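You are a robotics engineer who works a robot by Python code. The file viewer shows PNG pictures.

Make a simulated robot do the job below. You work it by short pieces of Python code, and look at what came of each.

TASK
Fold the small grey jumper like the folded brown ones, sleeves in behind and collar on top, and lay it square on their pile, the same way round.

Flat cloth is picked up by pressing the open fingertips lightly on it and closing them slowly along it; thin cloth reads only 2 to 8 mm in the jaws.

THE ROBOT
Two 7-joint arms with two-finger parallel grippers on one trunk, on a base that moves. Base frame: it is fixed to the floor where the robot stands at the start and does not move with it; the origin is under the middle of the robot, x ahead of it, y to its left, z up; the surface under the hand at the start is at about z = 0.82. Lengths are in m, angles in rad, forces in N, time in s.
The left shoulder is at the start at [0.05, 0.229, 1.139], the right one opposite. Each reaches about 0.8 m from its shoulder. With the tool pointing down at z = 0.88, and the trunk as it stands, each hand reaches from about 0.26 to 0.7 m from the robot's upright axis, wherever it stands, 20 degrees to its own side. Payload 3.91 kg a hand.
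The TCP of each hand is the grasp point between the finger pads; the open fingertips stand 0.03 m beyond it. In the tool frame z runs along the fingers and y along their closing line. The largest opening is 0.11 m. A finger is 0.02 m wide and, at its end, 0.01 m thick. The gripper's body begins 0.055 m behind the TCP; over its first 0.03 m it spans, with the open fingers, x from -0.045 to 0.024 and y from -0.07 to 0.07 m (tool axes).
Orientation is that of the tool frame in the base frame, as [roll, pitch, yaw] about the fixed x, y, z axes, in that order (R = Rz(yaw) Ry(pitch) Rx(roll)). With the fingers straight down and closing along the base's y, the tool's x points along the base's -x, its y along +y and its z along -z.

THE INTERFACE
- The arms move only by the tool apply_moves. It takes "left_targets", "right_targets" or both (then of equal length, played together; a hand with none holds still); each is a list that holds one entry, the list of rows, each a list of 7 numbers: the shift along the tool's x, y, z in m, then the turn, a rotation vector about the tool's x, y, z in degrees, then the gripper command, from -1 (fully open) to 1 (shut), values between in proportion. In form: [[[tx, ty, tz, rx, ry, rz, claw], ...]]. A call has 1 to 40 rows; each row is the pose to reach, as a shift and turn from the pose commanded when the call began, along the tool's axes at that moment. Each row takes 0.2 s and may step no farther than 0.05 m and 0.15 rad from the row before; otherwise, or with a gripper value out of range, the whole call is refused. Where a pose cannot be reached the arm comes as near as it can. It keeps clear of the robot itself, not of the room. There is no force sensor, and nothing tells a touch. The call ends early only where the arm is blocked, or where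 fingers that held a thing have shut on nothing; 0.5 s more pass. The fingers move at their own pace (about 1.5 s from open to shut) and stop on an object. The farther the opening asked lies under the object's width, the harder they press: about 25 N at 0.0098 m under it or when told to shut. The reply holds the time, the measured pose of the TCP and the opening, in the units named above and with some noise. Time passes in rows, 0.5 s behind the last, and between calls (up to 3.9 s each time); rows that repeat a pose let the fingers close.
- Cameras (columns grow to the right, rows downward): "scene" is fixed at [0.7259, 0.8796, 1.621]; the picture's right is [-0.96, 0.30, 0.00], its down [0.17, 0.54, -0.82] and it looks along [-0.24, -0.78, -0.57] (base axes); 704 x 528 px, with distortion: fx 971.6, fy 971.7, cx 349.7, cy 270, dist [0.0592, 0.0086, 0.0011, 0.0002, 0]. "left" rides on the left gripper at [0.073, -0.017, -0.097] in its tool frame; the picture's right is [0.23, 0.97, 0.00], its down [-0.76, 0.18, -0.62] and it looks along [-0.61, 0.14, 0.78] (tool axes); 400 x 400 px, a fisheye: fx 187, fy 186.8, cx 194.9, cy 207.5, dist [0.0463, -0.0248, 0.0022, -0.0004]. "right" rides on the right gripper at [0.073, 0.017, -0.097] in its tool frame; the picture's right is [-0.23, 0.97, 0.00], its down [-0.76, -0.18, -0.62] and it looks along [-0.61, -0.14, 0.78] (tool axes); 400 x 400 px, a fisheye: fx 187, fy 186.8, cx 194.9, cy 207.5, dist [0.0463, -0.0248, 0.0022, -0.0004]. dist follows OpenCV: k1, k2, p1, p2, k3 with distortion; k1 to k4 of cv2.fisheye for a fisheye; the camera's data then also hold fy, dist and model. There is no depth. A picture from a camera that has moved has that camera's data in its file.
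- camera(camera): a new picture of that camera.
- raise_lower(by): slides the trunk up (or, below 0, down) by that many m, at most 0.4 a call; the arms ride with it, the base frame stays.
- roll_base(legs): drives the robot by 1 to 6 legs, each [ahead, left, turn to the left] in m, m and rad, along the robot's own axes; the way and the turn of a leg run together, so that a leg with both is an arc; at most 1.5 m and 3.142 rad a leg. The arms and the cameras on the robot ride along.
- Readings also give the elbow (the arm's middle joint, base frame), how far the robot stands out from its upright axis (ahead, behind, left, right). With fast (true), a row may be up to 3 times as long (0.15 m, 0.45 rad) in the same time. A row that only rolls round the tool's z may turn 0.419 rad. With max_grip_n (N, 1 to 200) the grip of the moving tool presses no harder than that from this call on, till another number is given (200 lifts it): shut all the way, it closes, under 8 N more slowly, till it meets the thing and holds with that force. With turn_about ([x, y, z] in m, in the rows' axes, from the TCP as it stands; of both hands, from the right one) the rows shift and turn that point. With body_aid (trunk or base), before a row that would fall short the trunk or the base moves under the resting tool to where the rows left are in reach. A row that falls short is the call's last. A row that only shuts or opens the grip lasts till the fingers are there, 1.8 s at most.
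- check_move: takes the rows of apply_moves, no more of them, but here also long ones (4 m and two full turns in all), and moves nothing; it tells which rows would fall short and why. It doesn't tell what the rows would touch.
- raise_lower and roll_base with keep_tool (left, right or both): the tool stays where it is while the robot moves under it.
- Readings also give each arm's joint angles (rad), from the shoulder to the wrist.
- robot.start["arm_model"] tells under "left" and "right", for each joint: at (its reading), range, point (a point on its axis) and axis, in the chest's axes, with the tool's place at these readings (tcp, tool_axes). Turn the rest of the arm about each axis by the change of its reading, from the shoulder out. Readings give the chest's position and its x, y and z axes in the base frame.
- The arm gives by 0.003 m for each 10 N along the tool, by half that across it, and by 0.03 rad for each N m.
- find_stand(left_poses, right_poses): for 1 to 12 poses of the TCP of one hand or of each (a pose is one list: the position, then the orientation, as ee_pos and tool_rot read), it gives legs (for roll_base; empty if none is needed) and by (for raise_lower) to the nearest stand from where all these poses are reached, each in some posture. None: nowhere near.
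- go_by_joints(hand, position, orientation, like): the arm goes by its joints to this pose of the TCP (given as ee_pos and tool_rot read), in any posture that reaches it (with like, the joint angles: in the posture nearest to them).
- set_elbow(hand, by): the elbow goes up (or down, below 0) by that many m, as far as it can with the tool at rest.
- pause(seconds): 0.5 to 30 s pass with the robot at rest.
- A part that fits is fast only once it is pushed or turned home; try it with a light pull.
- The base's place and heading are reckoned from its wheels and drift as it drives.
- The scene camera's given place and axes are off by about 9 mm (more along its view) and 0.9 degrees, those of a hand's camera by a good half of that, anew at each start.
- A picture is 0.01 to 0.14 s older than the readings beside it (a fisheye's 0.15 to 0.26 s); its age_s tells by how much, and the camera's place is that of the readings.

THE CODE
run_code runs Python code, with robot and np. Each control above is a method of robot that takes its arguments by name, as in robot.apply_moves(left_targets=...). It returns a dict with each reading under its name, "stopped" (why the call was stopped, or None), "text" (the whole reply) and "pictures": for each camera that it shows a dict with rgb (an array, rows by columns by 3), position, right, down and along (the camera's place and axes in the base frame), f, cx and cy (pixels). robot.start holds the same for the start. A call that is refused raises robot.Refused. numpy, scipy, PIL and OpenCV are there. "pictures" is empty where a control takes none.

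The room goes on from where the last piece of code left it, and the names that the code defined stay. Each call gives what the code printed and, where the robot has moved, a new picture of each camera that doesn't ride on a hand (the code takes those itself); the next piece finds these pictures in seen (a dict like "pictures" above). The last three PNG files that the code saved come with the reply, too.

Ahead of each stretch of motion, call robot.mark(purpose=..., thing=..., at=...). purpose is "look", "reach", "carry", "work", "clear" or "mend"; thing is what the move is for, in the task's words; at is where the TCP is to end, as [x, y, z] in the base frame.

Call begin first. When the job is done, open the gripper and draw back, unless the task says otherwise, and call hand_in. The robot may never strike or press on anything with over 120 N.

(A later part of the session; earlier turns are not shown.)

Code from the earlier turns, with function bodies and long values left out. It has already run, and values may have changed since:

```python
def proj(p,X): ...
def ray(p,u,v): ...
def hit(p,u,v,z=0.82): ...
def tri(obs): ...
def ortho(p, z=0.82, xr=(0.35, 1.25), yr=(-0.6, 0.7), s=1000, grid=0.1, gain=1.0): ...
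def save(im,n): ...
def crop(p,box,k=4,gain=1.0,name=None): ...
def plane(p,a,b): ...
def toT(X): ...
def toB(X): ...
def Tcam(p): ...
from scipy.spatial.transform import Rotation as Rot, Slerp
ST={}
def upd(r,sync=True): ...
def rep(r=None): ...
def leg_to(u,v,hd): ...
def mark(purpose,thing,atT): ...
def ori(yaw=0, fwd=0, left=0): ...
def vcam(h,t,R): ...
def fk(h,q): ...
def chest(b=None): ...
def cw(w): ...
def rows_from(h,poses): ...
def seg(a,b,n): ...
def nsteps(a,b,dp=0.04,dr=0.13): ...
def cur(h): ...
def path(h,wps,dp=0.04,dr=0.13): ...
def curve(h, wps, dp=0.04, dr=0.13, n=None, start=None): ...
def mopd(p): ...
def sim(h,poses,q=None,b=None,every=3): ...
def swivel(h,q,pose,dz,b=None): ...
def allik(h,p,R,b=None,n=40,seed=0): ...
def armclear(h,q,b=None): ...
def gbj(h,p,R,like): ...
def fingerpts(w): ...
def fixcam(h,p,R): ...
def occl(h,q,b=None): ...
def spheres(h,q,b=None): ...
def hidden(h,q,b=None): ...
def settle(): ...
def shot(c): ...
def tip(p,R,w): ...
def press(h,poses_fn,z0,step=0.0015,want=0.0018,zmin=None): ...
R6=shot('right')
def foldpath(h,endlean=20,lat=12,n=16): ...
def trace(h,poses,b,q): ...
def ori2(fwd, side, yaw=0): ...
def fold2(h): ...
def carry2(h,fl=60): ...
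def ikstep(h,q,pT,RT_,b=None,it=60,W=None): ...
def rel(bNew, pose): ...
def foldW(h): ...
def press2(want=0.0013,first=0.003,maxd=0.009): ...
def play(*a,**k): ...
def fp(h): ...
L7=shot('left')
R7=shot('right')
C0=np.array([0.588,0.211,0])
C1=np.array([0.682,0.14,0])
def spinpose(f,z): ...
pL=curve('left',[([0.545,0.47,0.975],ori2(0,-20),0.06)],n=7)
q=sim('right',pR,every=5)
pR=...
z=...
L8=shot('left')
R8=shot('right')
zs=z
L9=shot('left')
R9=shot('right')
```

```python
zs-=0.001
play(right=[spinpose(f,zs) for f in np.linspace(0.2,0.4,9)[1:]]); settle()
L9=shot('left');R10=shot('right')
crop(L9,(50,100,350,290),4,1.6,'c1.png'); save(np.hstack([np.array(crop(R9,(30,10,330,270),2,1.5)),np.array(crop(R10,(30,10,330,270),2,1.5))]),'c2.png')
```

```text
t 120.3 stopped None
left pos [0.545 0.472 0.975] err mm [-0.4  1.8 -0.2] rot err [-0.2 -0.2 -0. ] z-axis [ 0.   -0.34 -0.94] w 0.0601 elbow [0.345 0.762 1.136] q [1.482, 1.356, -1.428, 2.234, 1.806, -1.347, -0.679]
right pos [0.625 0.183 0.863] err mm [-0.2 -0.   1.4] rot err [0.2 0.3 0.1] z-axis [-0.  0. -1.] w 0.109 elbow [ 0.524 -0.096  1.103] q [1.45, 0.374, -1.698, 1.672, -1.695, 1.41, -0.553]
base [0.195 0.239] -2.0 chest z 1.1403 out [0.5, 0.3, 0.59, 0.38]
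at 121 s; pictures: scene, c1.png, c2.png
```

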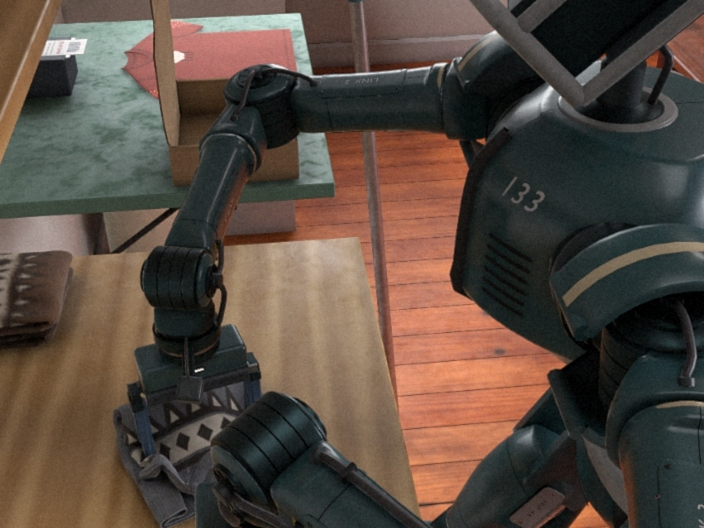

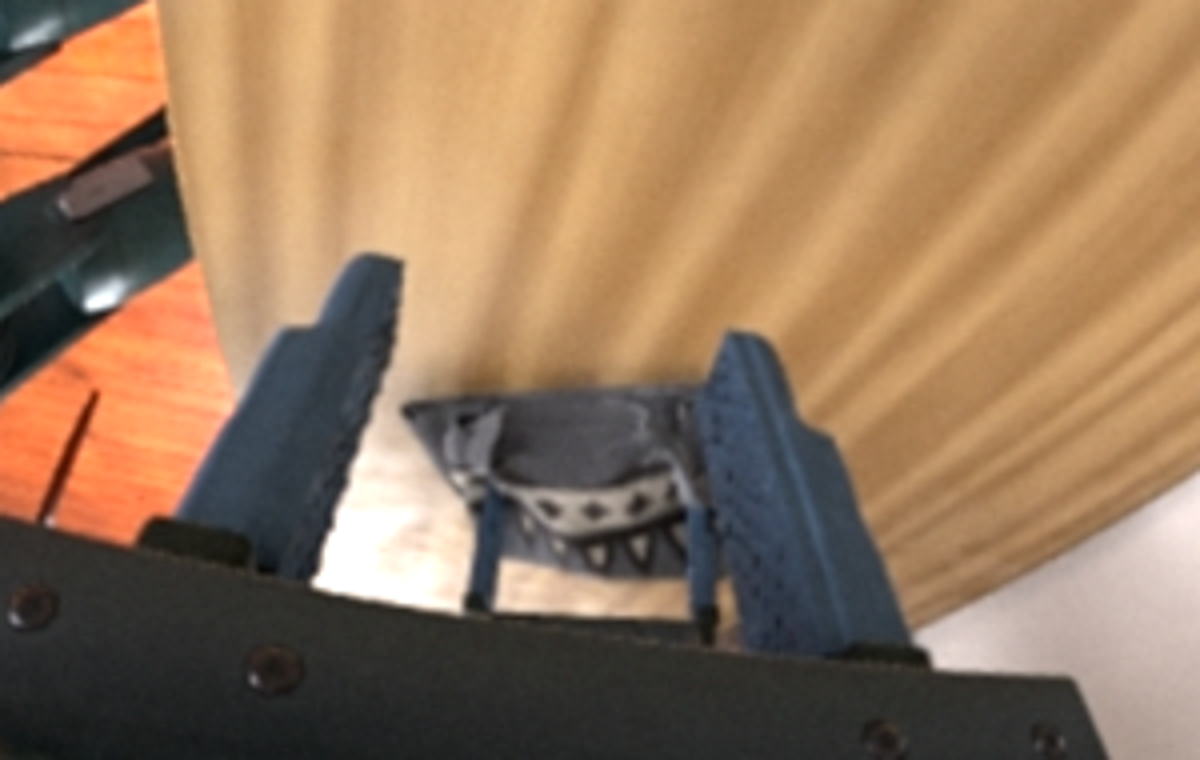

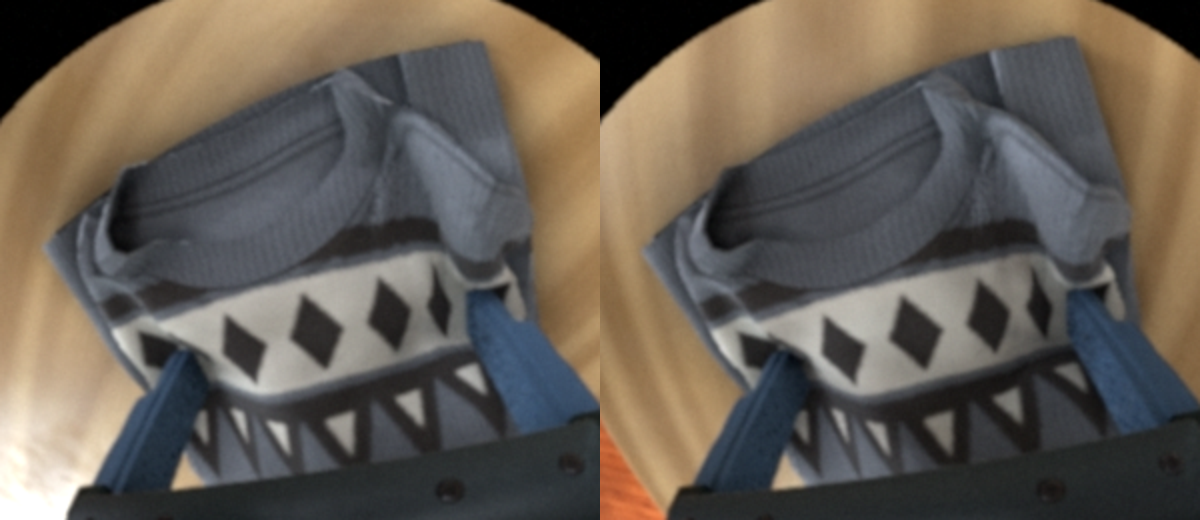

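```python
ps=[spinpose(f,zs) for f in np.linspace(0.4,1,19)[1:]]
ps+=[tip(C1+[0,0,zs],ori(y),0.11) for y in(-184,-187,-187,-184,-181)]
play(right=ps); settle()
L9=shot('left');R11=shot('right');S9=shot('scene')
save(np.hstack([np.array(crop(R8,(30,10,330,270),2,1.5)),np.array(crop(R11,(30,10,330,270),2,1.5))]),'c2.png')
save(np.hstack([ortho(L9,0.835,(0.5,0.86),(0.0,0.3),2000,0.02,1.5),ortho(R11,0.83,(0.5,0.86),(0.0,0.3),2000,0.02,1.5)]),'o_lr.png')
```

```text
t 125.9 stopped None
left pos [0.545 0.472 0.975] err mm [-0.3  1.8 -0.2] rot err [-0.2 -0.2 -0. ] z-axis [ 0.   -0.34 -0.94] w 0.0601 elbow [0.345 0.762 1.136] q [1.482, 1.356, -1.426, 2.234, 1.808, -1.347, -0.679]
right pos [0.682 0.14  0.863] err mm [ 0.2 -0.3  1. ] rot err [ 0.2 -0.1 -0.5] z-axis [ 0.  0. -1.] w 0.109 elbow [ 0.517 -0.109  1.092] q [1.408, 0.417, -1.616, 1.491, -1.712, 1.443, 1.075]
base [0.195 0.239] -2.0 chest z 1.1401 out [0.59, 0.3, 0.59, 0.4]
at 126 s; pictures: scene, c2.png, o_lr.png
```

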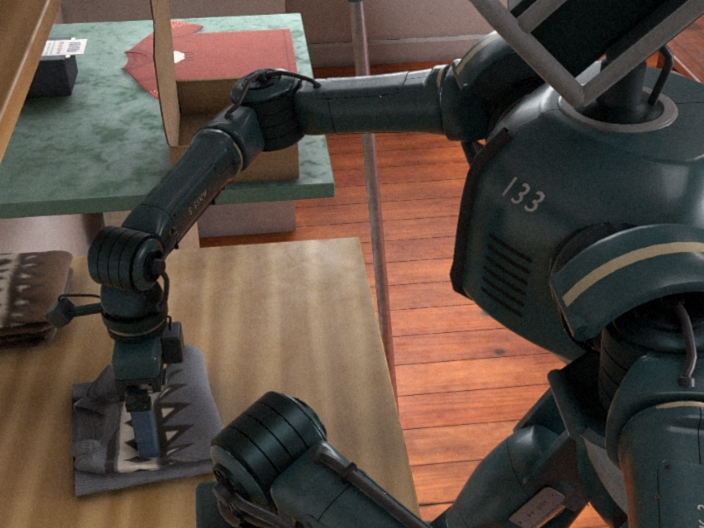

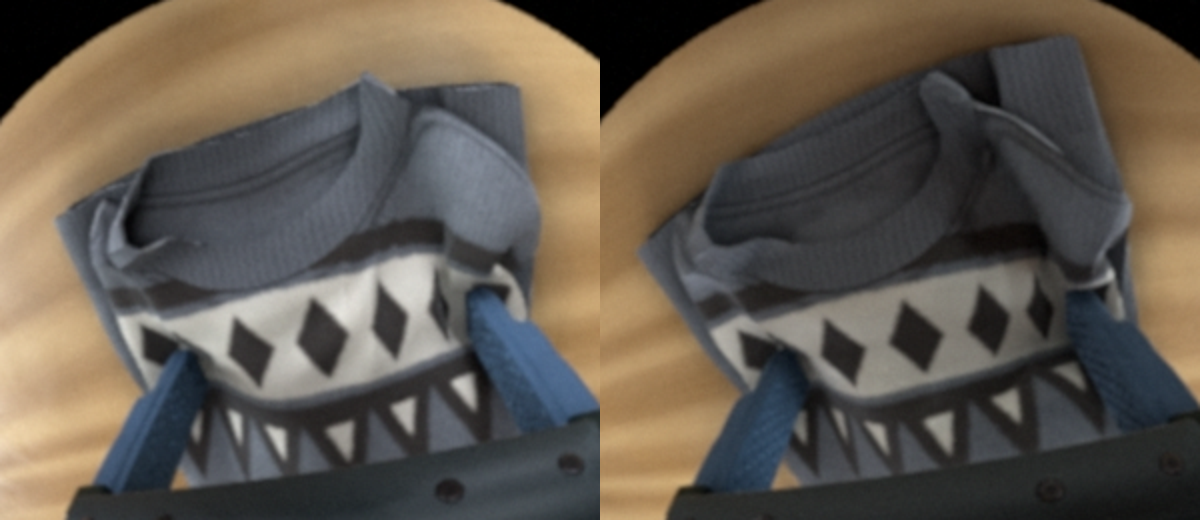

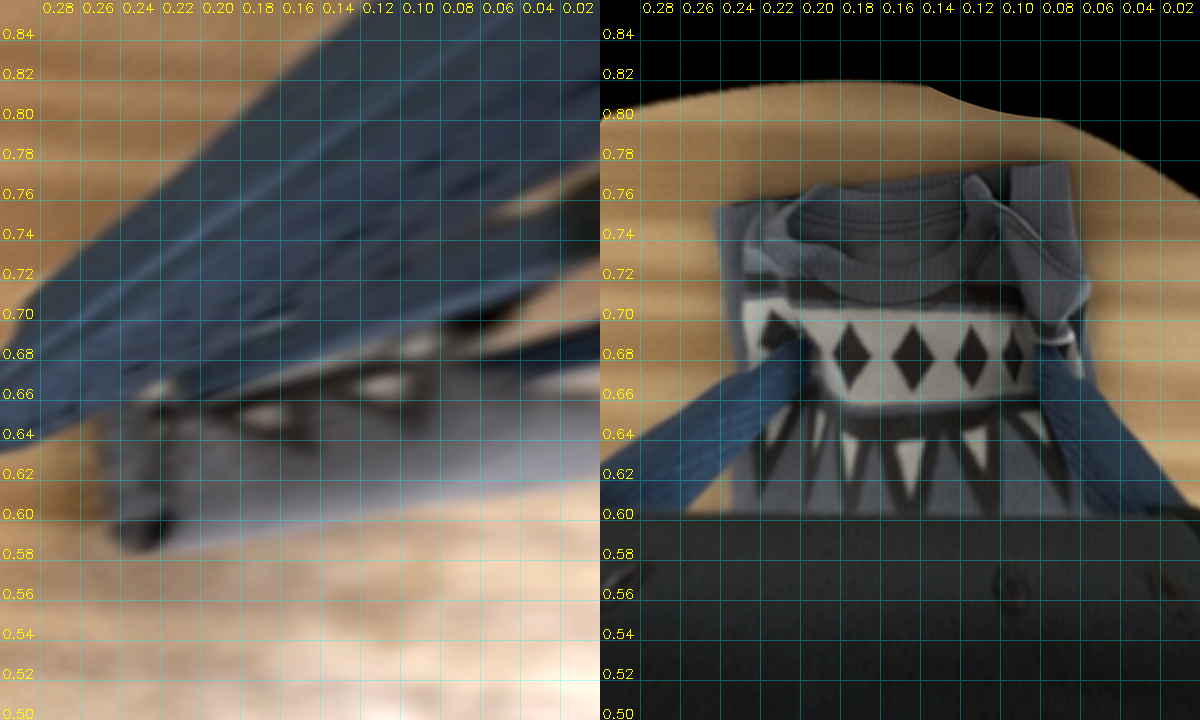

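```python
def ori3(h,fwd,side,yaw=0):
    # cameras outward
    R=ori2(fwd,side,yaw)
    return R@Rot.from_euler('z',180,degrees=True).as_matrix() if h=='right' else R
def carry3(h,ori_,fl=60,sR=8,sL=-9):
    s0=sR if h=='right' else sL; s1=sR-12 if h=='right' else -24; dv=-0.044 if h=='right' else 0.044; du=-0.12*dv
    W=[tip([0.615+du,0.142+dv,0.83],ori_(h,18,s0,7),0),tip([0.635+du,0.142+dv,0.83],ori_(h,40,s0,7),0),tip([0.70+du,0.142+dv,0.96],ori_(h,40,s0,4),0),tip([0.74,0.11+dv,1.04],ori_(h,40,s0),0),tip([0.82,-0.03+dv,1.045],ori_(h,48,s1),0),tip([0.96,-0.106+dv,1.03],ori_(h,fl,s1),0),tip([0.885,-0.106+dv,0.975],ori_(h,52,s1),0),tip([0.838,-0.106+dv,0.886],ori_(h,45,s1),0)]
    return W
for b in [(0.195,0.239,-2),(0.21,0.22,-17),(0.215,0.235,-20)]:
    print(b)
    for h,q in(('right',[1.45,0.5,-1.65,1.9,-1.9,1.3,2.7]),('left',[1.4,0.5,-1.6,1.9,1.2,-1.3,0.1])):
        W=carry3(h,ori3); ps=[W[0]]+curve(h,W[1:],start=W[0]); E,m,mg,Q=trace(h,ps,b,q)
        print(h,E,m,mg,'q7',Q[::3,6].round(2))
```

```text
(0.195, 0.239, -2)
right 0.0 0.049 [1.28 1.14 0.83 0.29 0.16 0.76 0.  ] q7 [2.75 3.   2.85 2.68 2.51 2.3  2.18 2.34]
left 0.099 0.471 [1.23 0.   0.68 0.39 1.73 0.51 2.45] q7 [ 0.27  0.49  0.25 -0.05 -0.23 -0.54 -0.49 -0.35]
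(0.21, 0.22, -17)
right 0.0 0.059 [1.29 0.63 0.82 0.46 0.25 0.8  0.1 ] q7 [2.66 2.9  2.78 2.63 2.47 2.24 2.02 2.26]
left 0.0 0.441 [1.21 0.19 0.65 0.28 1.81 0.33 2.34] q7 [ 0.48  0.66  0.41  0.11 -0.01 -0.21 -0.39 -0.08]
(0.215, 0.235, -20)
right 0.0 0.07 [1.3  0.53 0.83 0.48 0.27 0.82 0.16] q7 [2.61 2.84 2.73 2.58 2.42 2.17 1.89 2.18]
left 0.0 0.441 [1.21 0.27 0.65 0.26 1.81 0.29 2.29] q7 [ 0.54  0.71  0.46  0.16  0.03 -0.17 -0.32 -0.04]
at 126 s; pictures: none, as the robot has not moved
```

```python
bC=(0.215,0.235,-20)
preR=tip([0.598,0.088,0.895],ori3('right',15,8,7),0.055); preL=tip([0.585,0.2,0.895],ori3('left',15,-9,7),0.055)
print(rel(bC,preR)[0],rel(bC,preL)[0])
pR=curve('right',[tip(C1+[0,0,0.875],ori(-181),0.11),tip([0.66,0.165,0.897],ori(-205),0.09),rel(bC,preR)],n=13,dp=0.03)
pL=[cur('left')]*4+curve('left',[rel(bC,preL)],n=9)
sim('right',pR,every=4);sim('left',pL,every=6)
r=play(left=pL,right=pR,check=True)
```

```text
[0.596 0.211 0.924] [0.545 0.321 0.924]
0 [0.682 0.14  0.885] e 0.0 0.0 elb [ 0.517 -0.11   1.103] mop 0.298 wr [0.682 0.14  1.075] [ 1.44  0.42 -1.6   1.51 -1.68  1.49  1.07]
4 [0.666 0.159 0.926] e 0.0 0.0 elb [ 0.521 -0.105  1.12 ] mop 0.305 wr [0.666 0.159 1.116] [ 1.5   0.4  -1.55  1.57 -1.63  1.56  1.48]
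8 [0.636 0.185 0.927] e 0.0 0.0 elb [ 0.515 -0.118  1.11 ] mop 0.291 wr [0.625 0.162 1.115] [ 1.46  0.45 -1.52  1.75 -1.68  1.46  2.  ]
12 [0.596 0.211 0.924] e 0.0 0.0 elb [ 0.507 -0.129  1.094] mop 0.277 wr [0.562 0.166 1.105] [ 1.4   0.49 -1.5   1.99 -1.86  1.36  2.58]
0 [0.545 0.47  0.975] e 0.0 0.0 elb [0.347 0.761 1.135] mop 1.136 wr [0.545 0.535 1.154] [ 1.48  1.35 -1.43  2.23  1.81 -1.35 -0.67]
6 [0.545 0.42  0.958] e 0.0 0.0 elb [0.395 0.741 1.13 ] mop 1.115 wr [0.523 0.469 1.14 ] [ 1.48  1.18 -1.47  2.34  1.55 -1.32 -0.24]
12 [0.545 0.321 0.924] e 0.0 0.0 elb [0.513 0.627 1.112] mop 1.01 wr [0.488 0.328 1.105] [ 1.46  0.64 -1.61  2.33  1.14 -1.57  0.57]
every row is in reach
at 126 s; pictures: scene
```

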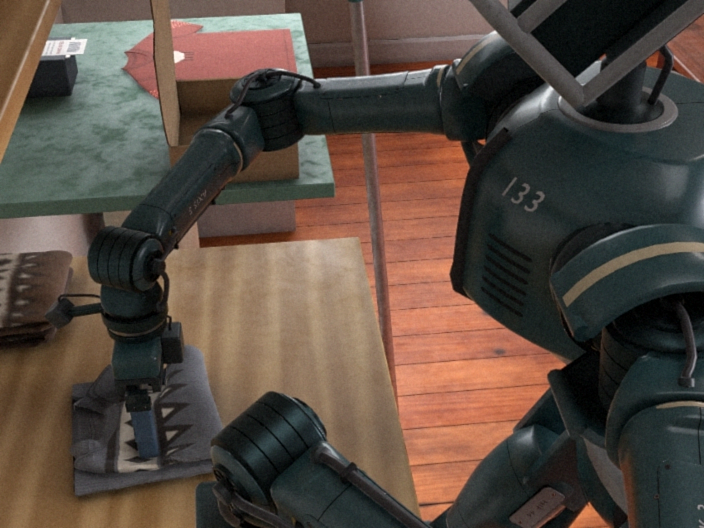

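```python
mark('reach','folded grey jumper',preR[0])
play(left=pL,right=pR,show=False)
r=robot.roll_base(legs=[leg_to(*bC)]); upd(r); settle(); upd(ST['r']); rep()
S10=shot('scene');L10=shot('left');R10=shot('right')
save(np.hstack([np.array(crop(L10,(0,0,400,400),2,1.5)),np.array(crop(R10,(0,0,400,400),2,1.5))]),'c1.png')
save(np.hstack([ortho(p,0.835,(0.52,0.84),(0.0,0.28),1700,0.02,1.6) for p in(L10,R10,S10)]),'o_lr.png')
```

```text
t 131.6 stopped None
left pos [0.573 0.204 0.924] err mm [0. 0. 0.] rot err [0. 0. 0.] z-axis [ 0.28 -0.13 -0.95] w 0.0541 elbow [0.638 0.504 1.116] q [1.484, 0.648, -1.625, 2.332, 1.138, -1.553, 0.569]
right pos [0.587 0.082 0.924] err mm [0. 0. 0.] rot err [0. 0. 0.] z-axis [ 0.24  0.17 -0.96] w 0.055 elbow [ 0.397 -0.213  1.095] q [1.408, 0.489, -1.508, 1.984, -1.857, 1.361, 2.58]
base [0.213 0.233] -20.1 chest z 1.1396 out [0.45, 0.3, 0.46, 0.41]
at 132 s; pictures: scene, c1.png, o_lr.png
```

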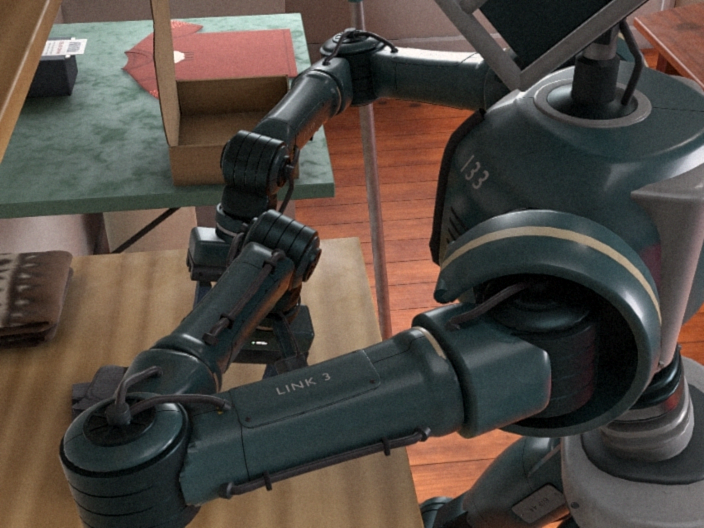

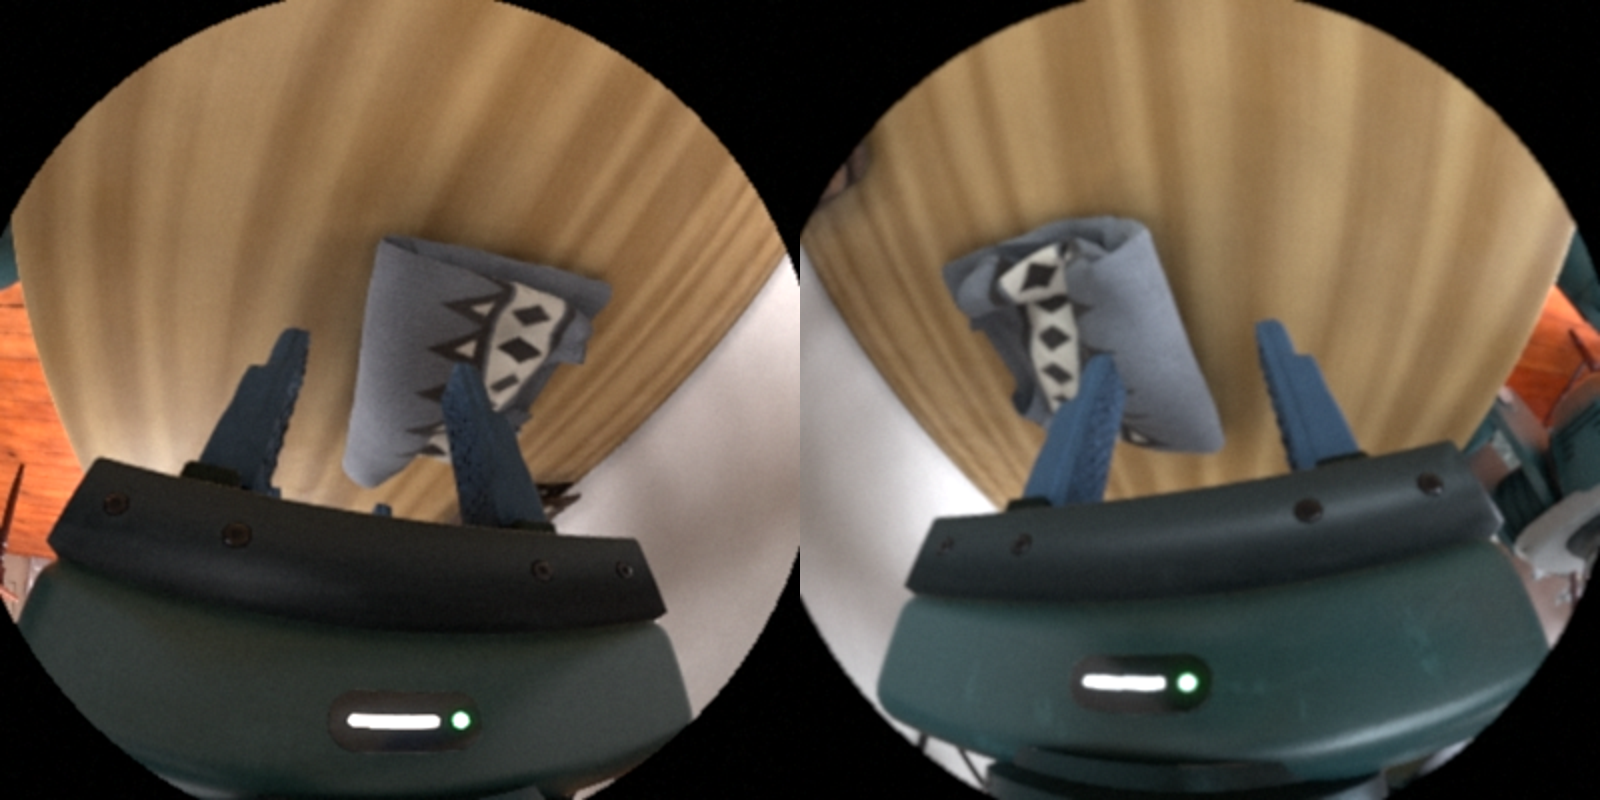

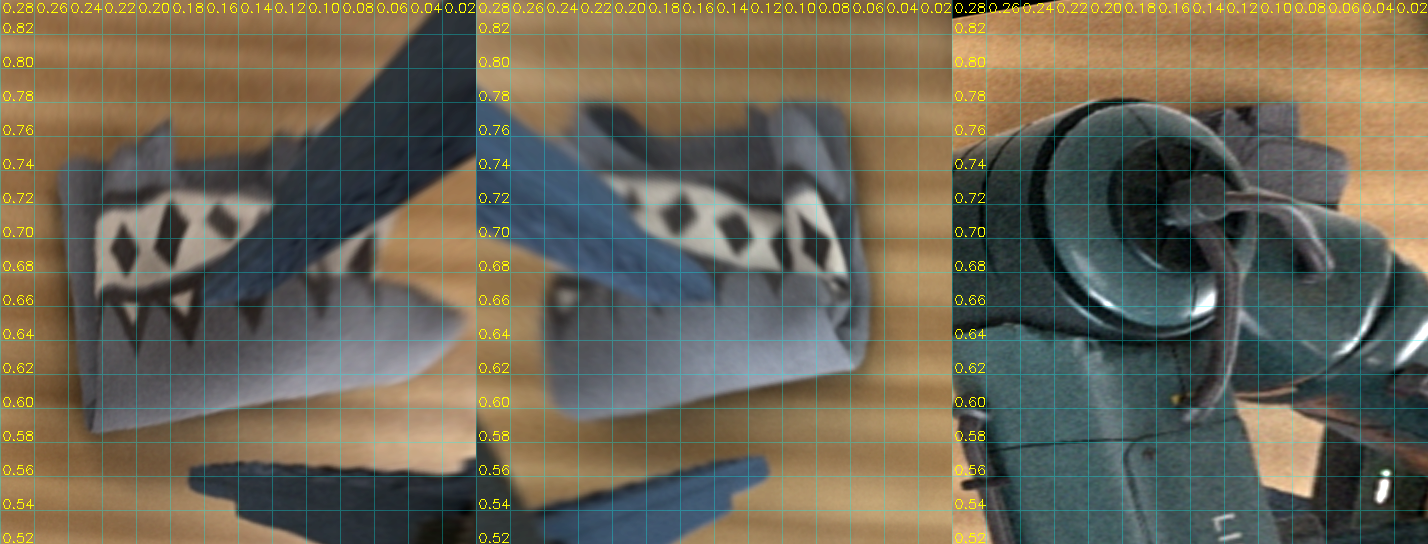

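```python
psi=9.5; aa=np.array([np.cos(np.radians(psi)),np.sin(np.radians(psi)),0]); bb=np.array([-aa[1],aa[0],0])
EP={'right':np.array([0.614,0.0976,0]),'left':np.array([0.594,0.184,0])}
ZT={'right':0.8223,'left':0.8205}; SD={'right':8,'left':-9}
def clamp(h,w,dz=0,th=None,wc=None):
    th=th or min(np.degrees(np.arcsin(min(0.016/(w+0.01),1))),33)
    R=ori3(h,th,SD[h],psi); yh=aa*np.cos(np.radians(th))+np.array([0,0,np.sin(np.radians(th))])
    Pf=EP[h]+aa*0.038+[0,0,ZT[h]+0.016+dz]
    return tip(Pf-yh*w/2,R,w if wc is None else wc)
out={h:curve(h,[clamp(h,0.048,0.03),clamp(h,0.048,0.002)],n=7) for h in EP}
chk={h:out[h]+[clamp(h,w) for w in(0.04,0.03,0.02)] for h in EP}
play(**chk,check=True)
for h in EP: sim(h,chk[h],every=3)
```

```text
every row is in reach
0 [0.597 0.086 0.919] e 0.0 0.0 elb [ 0.403 -0.208  1.093] mop 0.167 wr [0.551 0.054 1.101] [ 1.4   0.46 -1.51  1.94 -1.86  1.35  2.56]
3 [0.62  0.094 0.897] e 0.0 0.0 elb [ 0.412 -0.194  1.081] mop 0.182 wr [0.574 0.06  1.078] [ 1.37  0.41 -1.54  1.83 -1.9   1.29  2.48]
6 [0.621 0.095 0.862] e 0.0 0.0 elb [ 0.41  -0.191  1.064] mop 0.184 wr [0.574 0.06  1.043] [ 1.31  0.4  -1.58  1.8  -1.96  1.23  2.47]
9 [0.628 0.096 0.858] e 0.0 0.0 elb [ 0.388 -0.208  1.047] mop 0.163 wr [0.533 0.053 1.017] [ 1.24  0.48 -1.62  1.94 -2.33  1.07  2.61]
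0 [0.581 0.2   0.918] e 0.0 0.0 elb [0.639 0.503 1.113] mop 0.914 wr [0.528 0.223 1.099] [ 1.47  0.64 -1.63  2.3   1.12 -1.54  0.56]
3 [0.599 0.19  0.893] e 0.0 0.0 elb [0.639 0.495 1.101] mop 0.907 wr [0.544 0.211 1.074] [ 1.43  0.61 -1.67  2.21  1.05 -1.5   0.55]
6 [0.6  0.19 0.86] e 0.0 0.0 elb [0.637 0.493 1.084] mop 0.904 wr [0.544 0.211 1.041] [ 1.37  0.6  -1.73  2.17  0.96 -1.46  0.56]
9 [0.607 0.191 0.856] e 0.0 0.0 elb [0.64  0.463 1.079] mop 0.877 wr [0.503 0.204 1.015] [ 1.37  0.5  -1.85  2.21  0.67 -1.64  0.7 ]
at 132 s; pictures: scene
```

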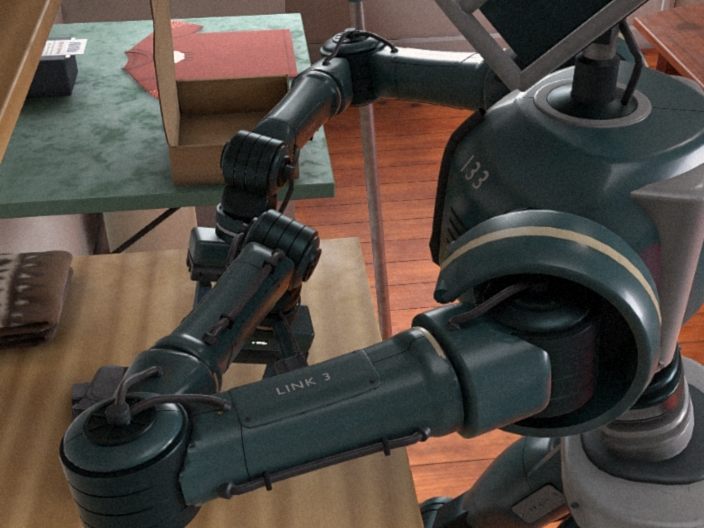

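```python
mark('reach','folded grey jumper',clamp('right',0.048)[0])
play(**out); settle(); rep()
L10=shot('left');R10=shot('right')
save(np.hstack([np.array(crop(L10,(110,80,290,260),4,1.6)),np.array(crop(R10,(110,80,290,260),4,1.5))]),'c1.png')
```

```text
t 133.3 stopped None
left pos [0.6   0.19  0.861] err mm [0.  0.1 0.4] rot err [-0.1 -0.   0.1] z-axis [ 0.29 -0.11 -0.95] w 0.0483 elbow [0.636 0.494 1.082] q [1.361, 0.607, -1.716, 2.175, 0.955, -1.466, 0.56]
right pos [0.622 0.095 0.862] err mm [ 0.2  0.5 -0.3] rot err [-0.  -0.2 -0.1] z-axis [ 0.25  0.18 -0.95] w 0.049 elbow [ 0.41  -0.19   1.062] q [1.304, 0.398, -1.573, 1.799, -1.972, 1.241, 2.47]
base [0.213 0.233] -20.1 chest z 1.1397 out [0.48, 0.3, 0.45, 0.38]
t 133.9 stopped None
left pos [0.6   0.19  0.861] err mm [-0.3  0.1  0.5] rot err [-0.1 -0.   0.1] z-axis [ 0.29 -0.11 -0.95] w 0.0483 elbow [0.636 0.494 1.082] q [1.361, 0.607, -1.716, 2.176, 0.955, -1.466, 0.56]
right pos [0.621 0.095 0.862] err mm [ 0.1  0.5 -0.2] rot err [-0.  -0.2 -0.1] z-axis [ 0.25  0.18 -0.95] w 0.049 elbow [ 0.41  -0.19   1.062] q [1.304, 0.398, -1.573, 1.801, -1.972, 1.241, 2.47]
base [0.213 0.233] -20.1 chest z 1.1396 out [0.48, 0.3, 0.45, 0.38]
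at 134 s; pictures: scene, c1.png
```

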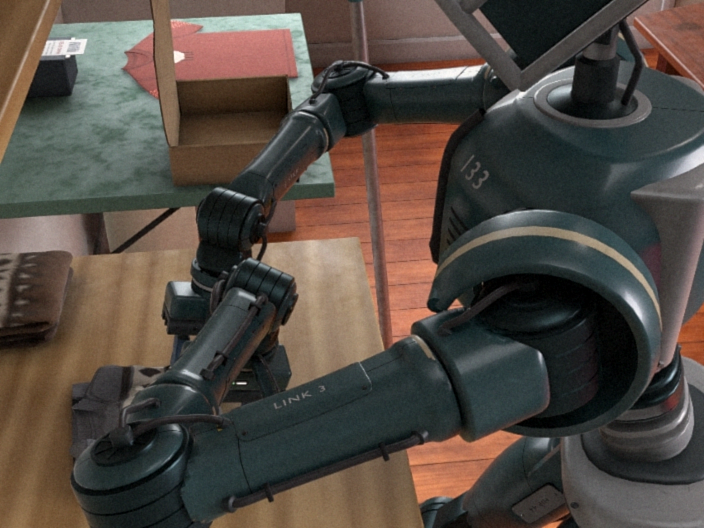

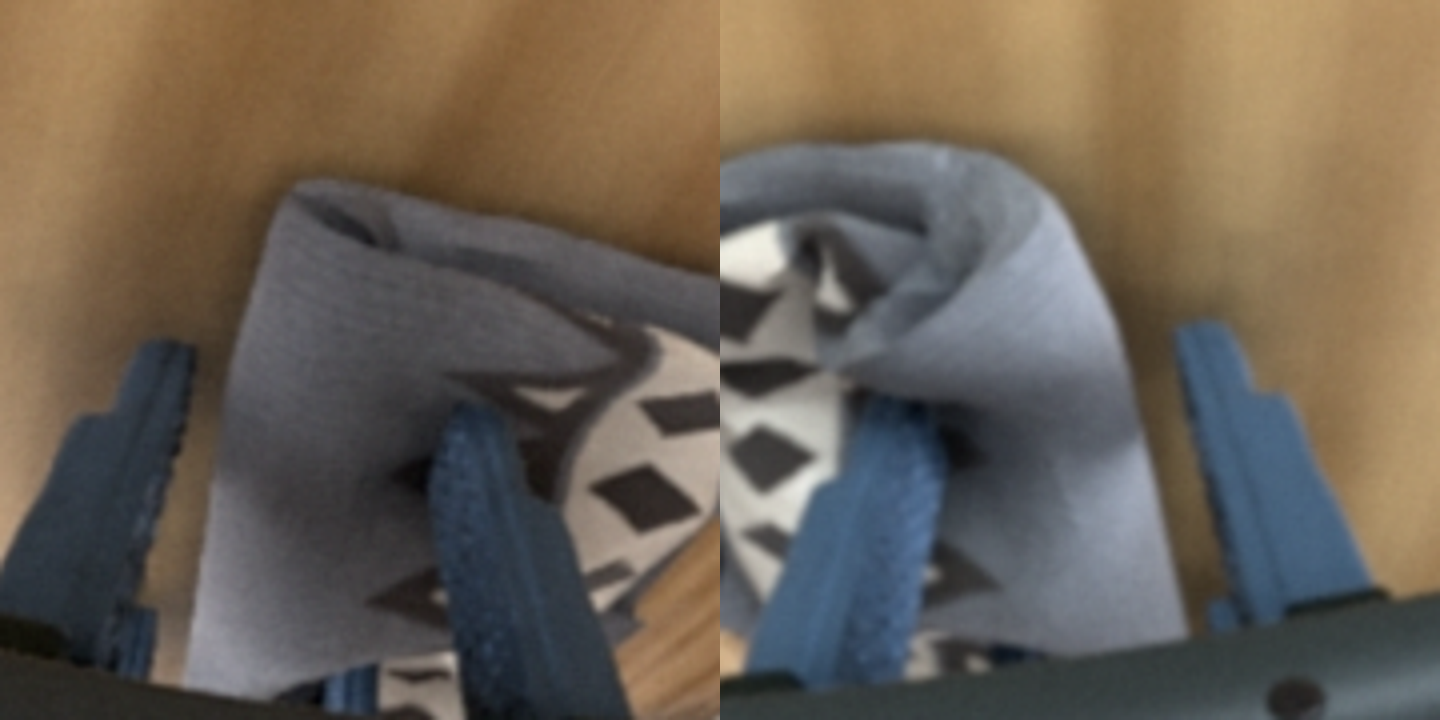

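```python
press2(want=0.001,first=0.003,maxd=0.007)
DZ={h:ST[h][0][2]-clamp(h,0.048)[0][2]+0.0005 for h in EP}; print(DZ)
out={h:[clamp(h,w,DZ[h]) for w in(0.044,0.039,0.034,0.029,0.025,0.021,0.018)] for h in EP}
for h in EP: out[h]+=[clamp(h,0.016,DZ[h]+0.0005,wc=0.01),clamp(h,0.015,DZ[h]+0.001,wc=0.0)]
play(**out); settle(); rep()
L10=shot('left');R10=shot('right')
save(np.hstack([np.array(crop(L10,(110,80,290,260),4,1.6)),np.array(crop(R10,(110,80,290,260),4,1.5))]),'c1.png')
```

```text
left down 3.0 give 0.7
right down 3.0 give 1.4
{'right': np.float64(-0.0005000000000000009), 'left': np.float64(-0.0005000000000000009)}
t 137.2 stopped None
left pos [0.608 0.191 0.859] err mm [-0.3  0.   1.2] rot err [-0.2  0.1 -0.1] z-axis [ 0.55 -0.07 -0.83] w 0.0096 elbow [0.64  0.464 1.08 ] q [1.377, 0.506, -1.854, 2.217, 0.667, -1.642, 0.702]
right pos [0.629 0.097 0.86 ] err mm [-0.5  0.6  0.1] rot err [ 0.2 -0.2  0.1] z-axis [ 0.51  0.23 -0.83] w 0.0078 elbow [ 0.387 -0.208  1.045] q [1.232, 0.487, -1.607, 1.943, -2.347, 1.063, 2.611]
base [0.213 0.233] -20.1 chest z 1.1395 out [0.47, 0.3, 0.43, 0.41]
t 137.7 stopped None
left pos [0.608 0.191 0.859] err mm [-0.2  0.1  1.2] rot err [-0.2  0.1 -0.1] z-axis [ 0.55 -0.07 -0.83] w 0.0096 elbow [0.64  0.464 1.08 ] q [1.377, 0.506, -1.854, 2.217, 0.667, -1.642, 0.702]
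right pos [0.629 0.097 0.86 ] err mm [-0.5  0.6  0.1] rot err [ 0.2 -0.2  0.1] z-axis [ 0.51  0.23 -0.83] w 0.0078 elbow [ 0.387 -0.208  1.045] q [1.232, 0.487, -1.607, 1.943, -2.347, 1.063, 2.611]
base [0.213 0.233] -20.1 chest z 1.1395 out [0.47, 0.3, 0.43, 0.41]
at 138 s; pictures: scene, c1.png
```

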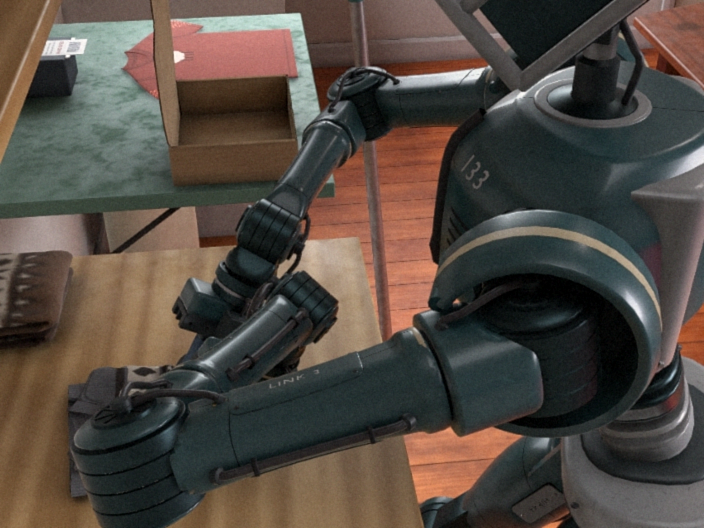

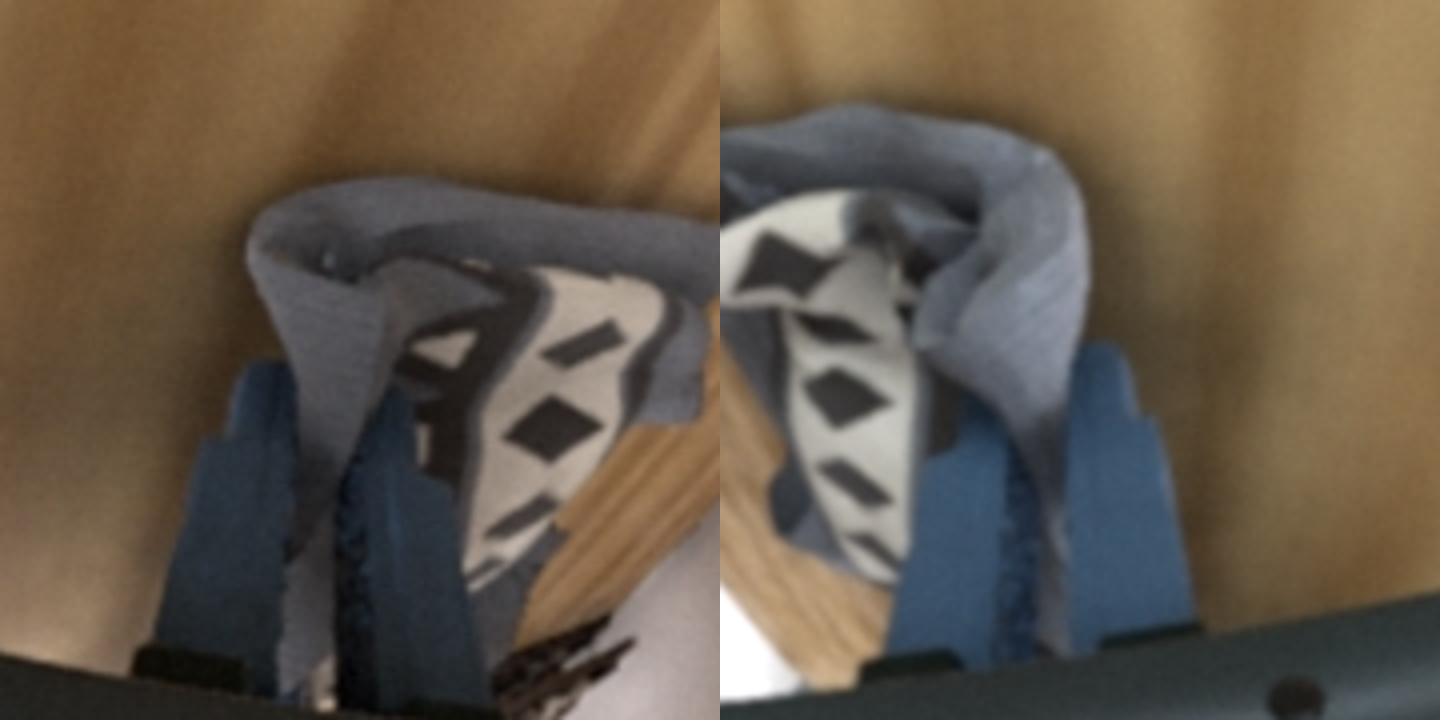

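```python
def tipof(h): return ST[h][0]+0.03*ST[h][1][:,2]
print(tipof('right'),tipof('left'))
HW=0.0455
def pair(c,psi_,fwd,sR=8,sL=-9,w=0.0,hw=None):
    hw=hw or HW
    b_=np.array([-np.sin(np.radians(psi_)),np.cos(np.radians(psi_)),0]); c=np.array(c,float)
    return {'right':tip(c-b_*hw+[0.003,0,0.001],ori3('right',fwd,sR,psi_),w),'left':tip(c+b_*hw-[0.003,0,0.001],ori3('left',fwd,sL,psi_),w)}
def both(W,n=None,dp=0.03):
    n=n or max(len(curve(h,[w[h] for w in W],dp=dp)) for h in('left','right'))
    return {h:curve(h,[w[h] for w in W],n=n) for h in('left','right')}
W=[pair([0.648,0.149,0.885],9,33),pair([0.69,0.15,0.945],7,33),pair([0.735,0.145,0.98],4,35),pair([0.75,0.135,1.012],2,38)]
out=both(W,dp=0.02)
play(**out,check=True)
mark('carry','folded grey jumper',[0.815,-0.106,0.91])
play(**out); settle(); rep()
L11=shot('left');R11=shot('right');S11=shot('scene')
save(np.hstack([np.array(crop(L11,(0,0,400,400),2,1.6)),np.array(crop(R11,(0,0,400,400),2,1.5))]),'c1.png')
crop(S11,(0,180,300,528),3,1.8,'c2.png')
```

```text
[0.645 0.103 0.835] [0.625 0.189 0.833]
every row is in reach
t 140.6 stopped None
left pos [0.727 0.184 1.034] err mm [ 0.4 -0.3  0.2] rot err [0.1 0.  0.1] z-axis [ 0.61 -0.13 -0.78] w 0.0093 elbow [0.636 0.509 1.176] q [1.716, 0.66, -1.59, 2.032, 1.026, -1.541, 0.14]
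right pos [0.737 0.085 1.036] err mm [ 0.2  0.6 -0.3] rot err [0.3 0.  0.2] z-axis [ 0.6   0.17 -0.78] w 0.0076 elbow [ 0.433 -0.175  1.132] q [1.532, 0.321, -1.382, 1.628, -2.028, 1.222, 2.471]
base [0.213 0.233] -20.1 chest z 1.1397 out [0.57, 0.3, 0.46, 0.37]
t 141.2 stopped None
left pos [0.728 0.184 1.034] err mm [ 0.5 -0.5 -0.2] rot err [0.1 0.  0.1] z-axis [ 0.61 -0.13 -0.78] w 0.0093 elbow [0.636 0.509 1.176] q [1.714, 0.66, -1.59, 2.03, 1.026, -1.541, 0.138]
right pos [0.737 0.085 1.036] err mm [ 0.1  0.6 -0.6] rot err [0.3 0.  0.2] z-axis [ 0.6   0.17 -0.78] w 0.0076 elbow [ 0.433 -0.175  1.132] q [1.532, 0.321, -1.382, 1.63, -2.03, 1.222, 2.473]
base [0.213 0.233] -20.1 chest z 1.1397 out [0.57, 0.3, 0.46, 0.37]
at 141 s; pictures: scene, c1.png, c2.png
```

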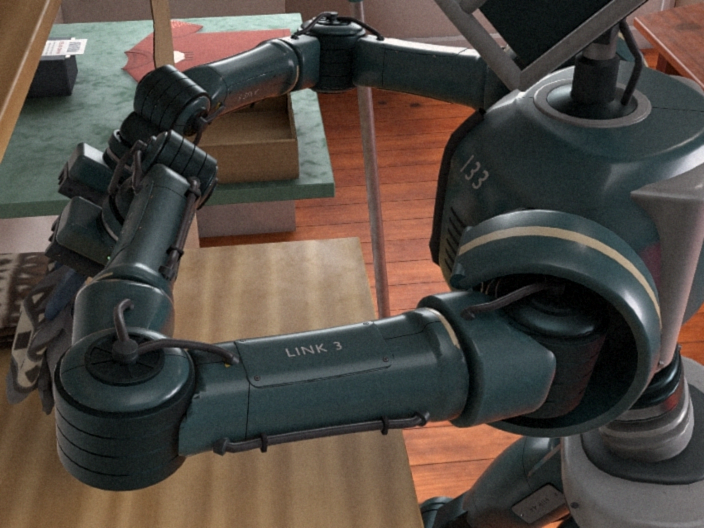

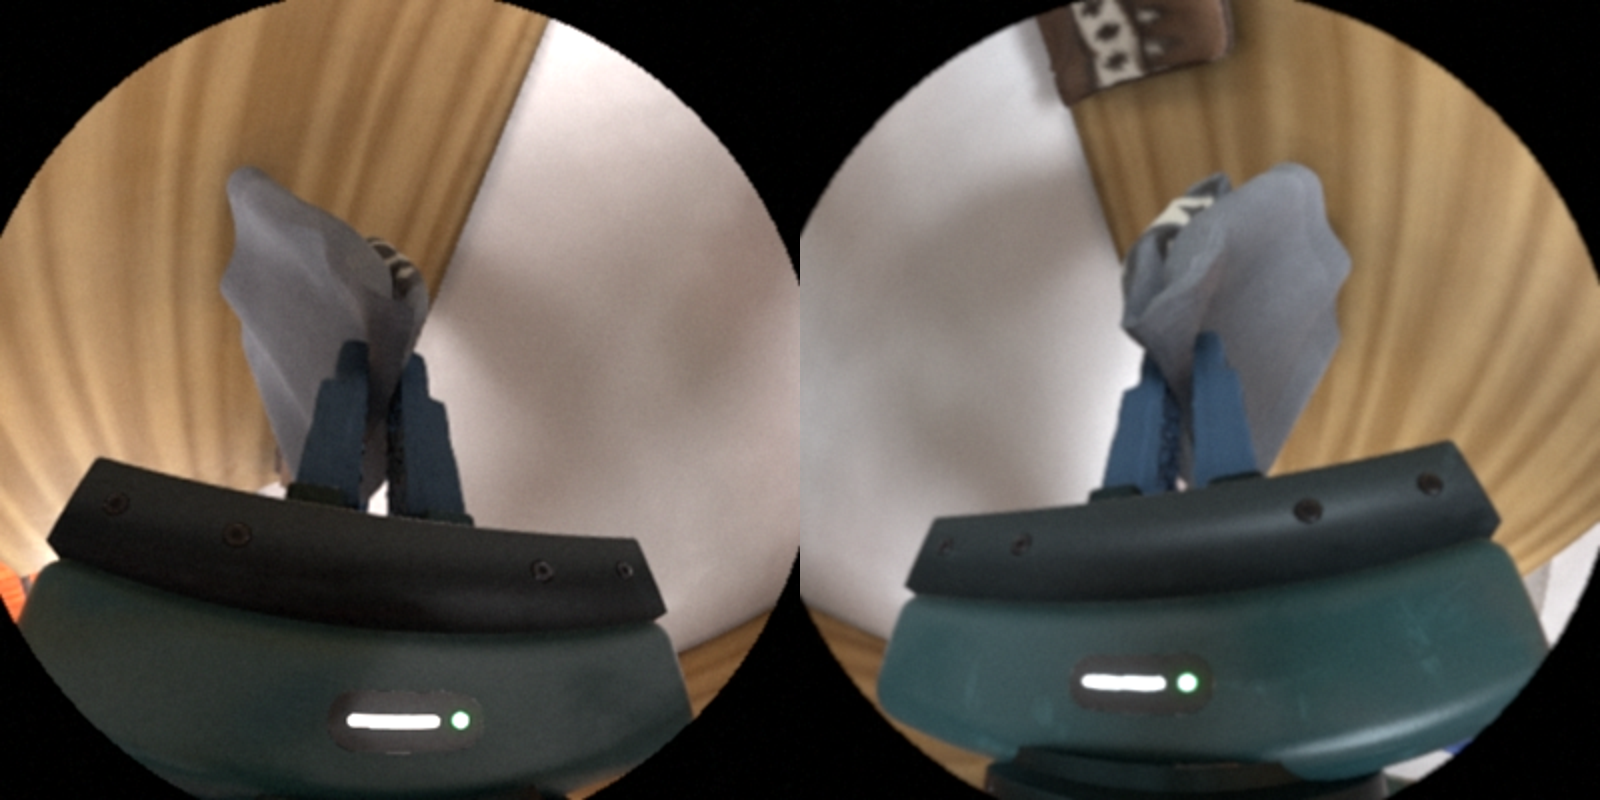

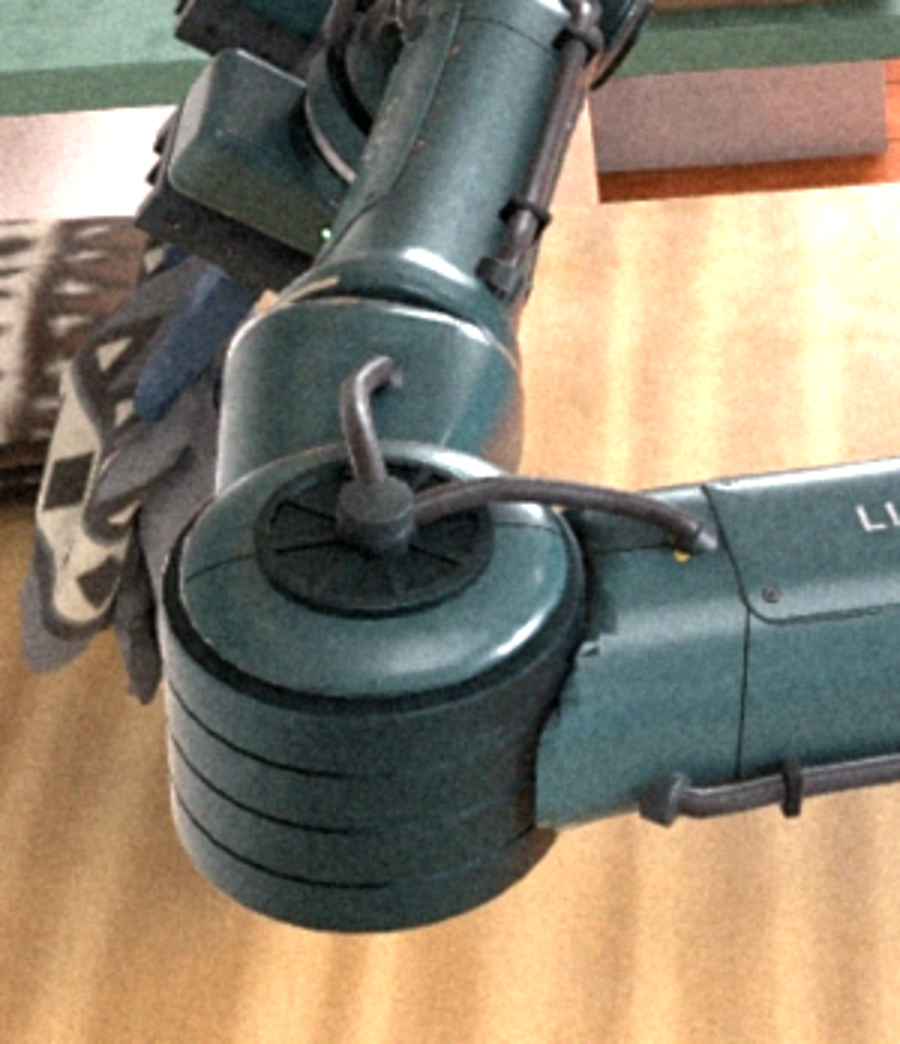

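```python
print('hem left corner',tri([(L11,121,85),(S11,47.7,413)]))
print('hem mid',tri([(L11,111,142),(R11,275,132)]))
print('hem right',tri([(L11,121,172),(R11,249,83)]))
for v in (0.2,0.21,0.22):
    w=ray(S11,13,403); print('shoulder',S11['position']+w*(v-S11['position'][1])/w[1])
for v in (0.05,0.07):
    for uv in((249,83),(210,87)):
        w=ray(R11,*uv); print('R',uv,R11['position'],w)
save(np.hstack([ortho(R11,0.862,(0.74,1.04),(-0.22,0.04),2500,0.02,1.7),ortho(R6,0.862,(0.74,1.04),(-0.22,0.04),2500,0.02,1.7)]),'o_lr.png')
crop(R11,(100,0,290,180),6,1.6,'c1.png');crop(L11,(90,60,240,210),7,1.7,'c2.png')
```

```text
hem left corner (array([0.749, 0.225, 0.917]), [np.float64(0.026687841032146584), np.float64(0.02668784103214663)])
hem mid (array([0.736, 0.126, 0.845]), [np.float64(0.002101537726341476), np.float64(0.002101537726341362)])
hem right (array([0.764, 0.059, 0.841]), [np.float64(0.011641925938623414), np.float64(0.011641925938623537)])
shoulder [0.813 0.2   0.921]
shoulder [0.81 0.21 0.93]
shoulder [0.806 0.22  0.939]
R (249, 83) [ 0.672 -0.001  1.091] [ 0.376  0.215 -0.901]
R (210, 87) [ 0.672 -0.001  1.091] [ 0.545  0.218 -0.809]
R (249, 83) [ 0.672 -0.001  1.091] [ 0.376  0.215 -0.901]
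R (210, 87) [ 0.672 -0.001  1.091] [ 0.545  0.218 -0.809]
at 141 s; pictures: o_lr.png, c1.png, c2.png
```

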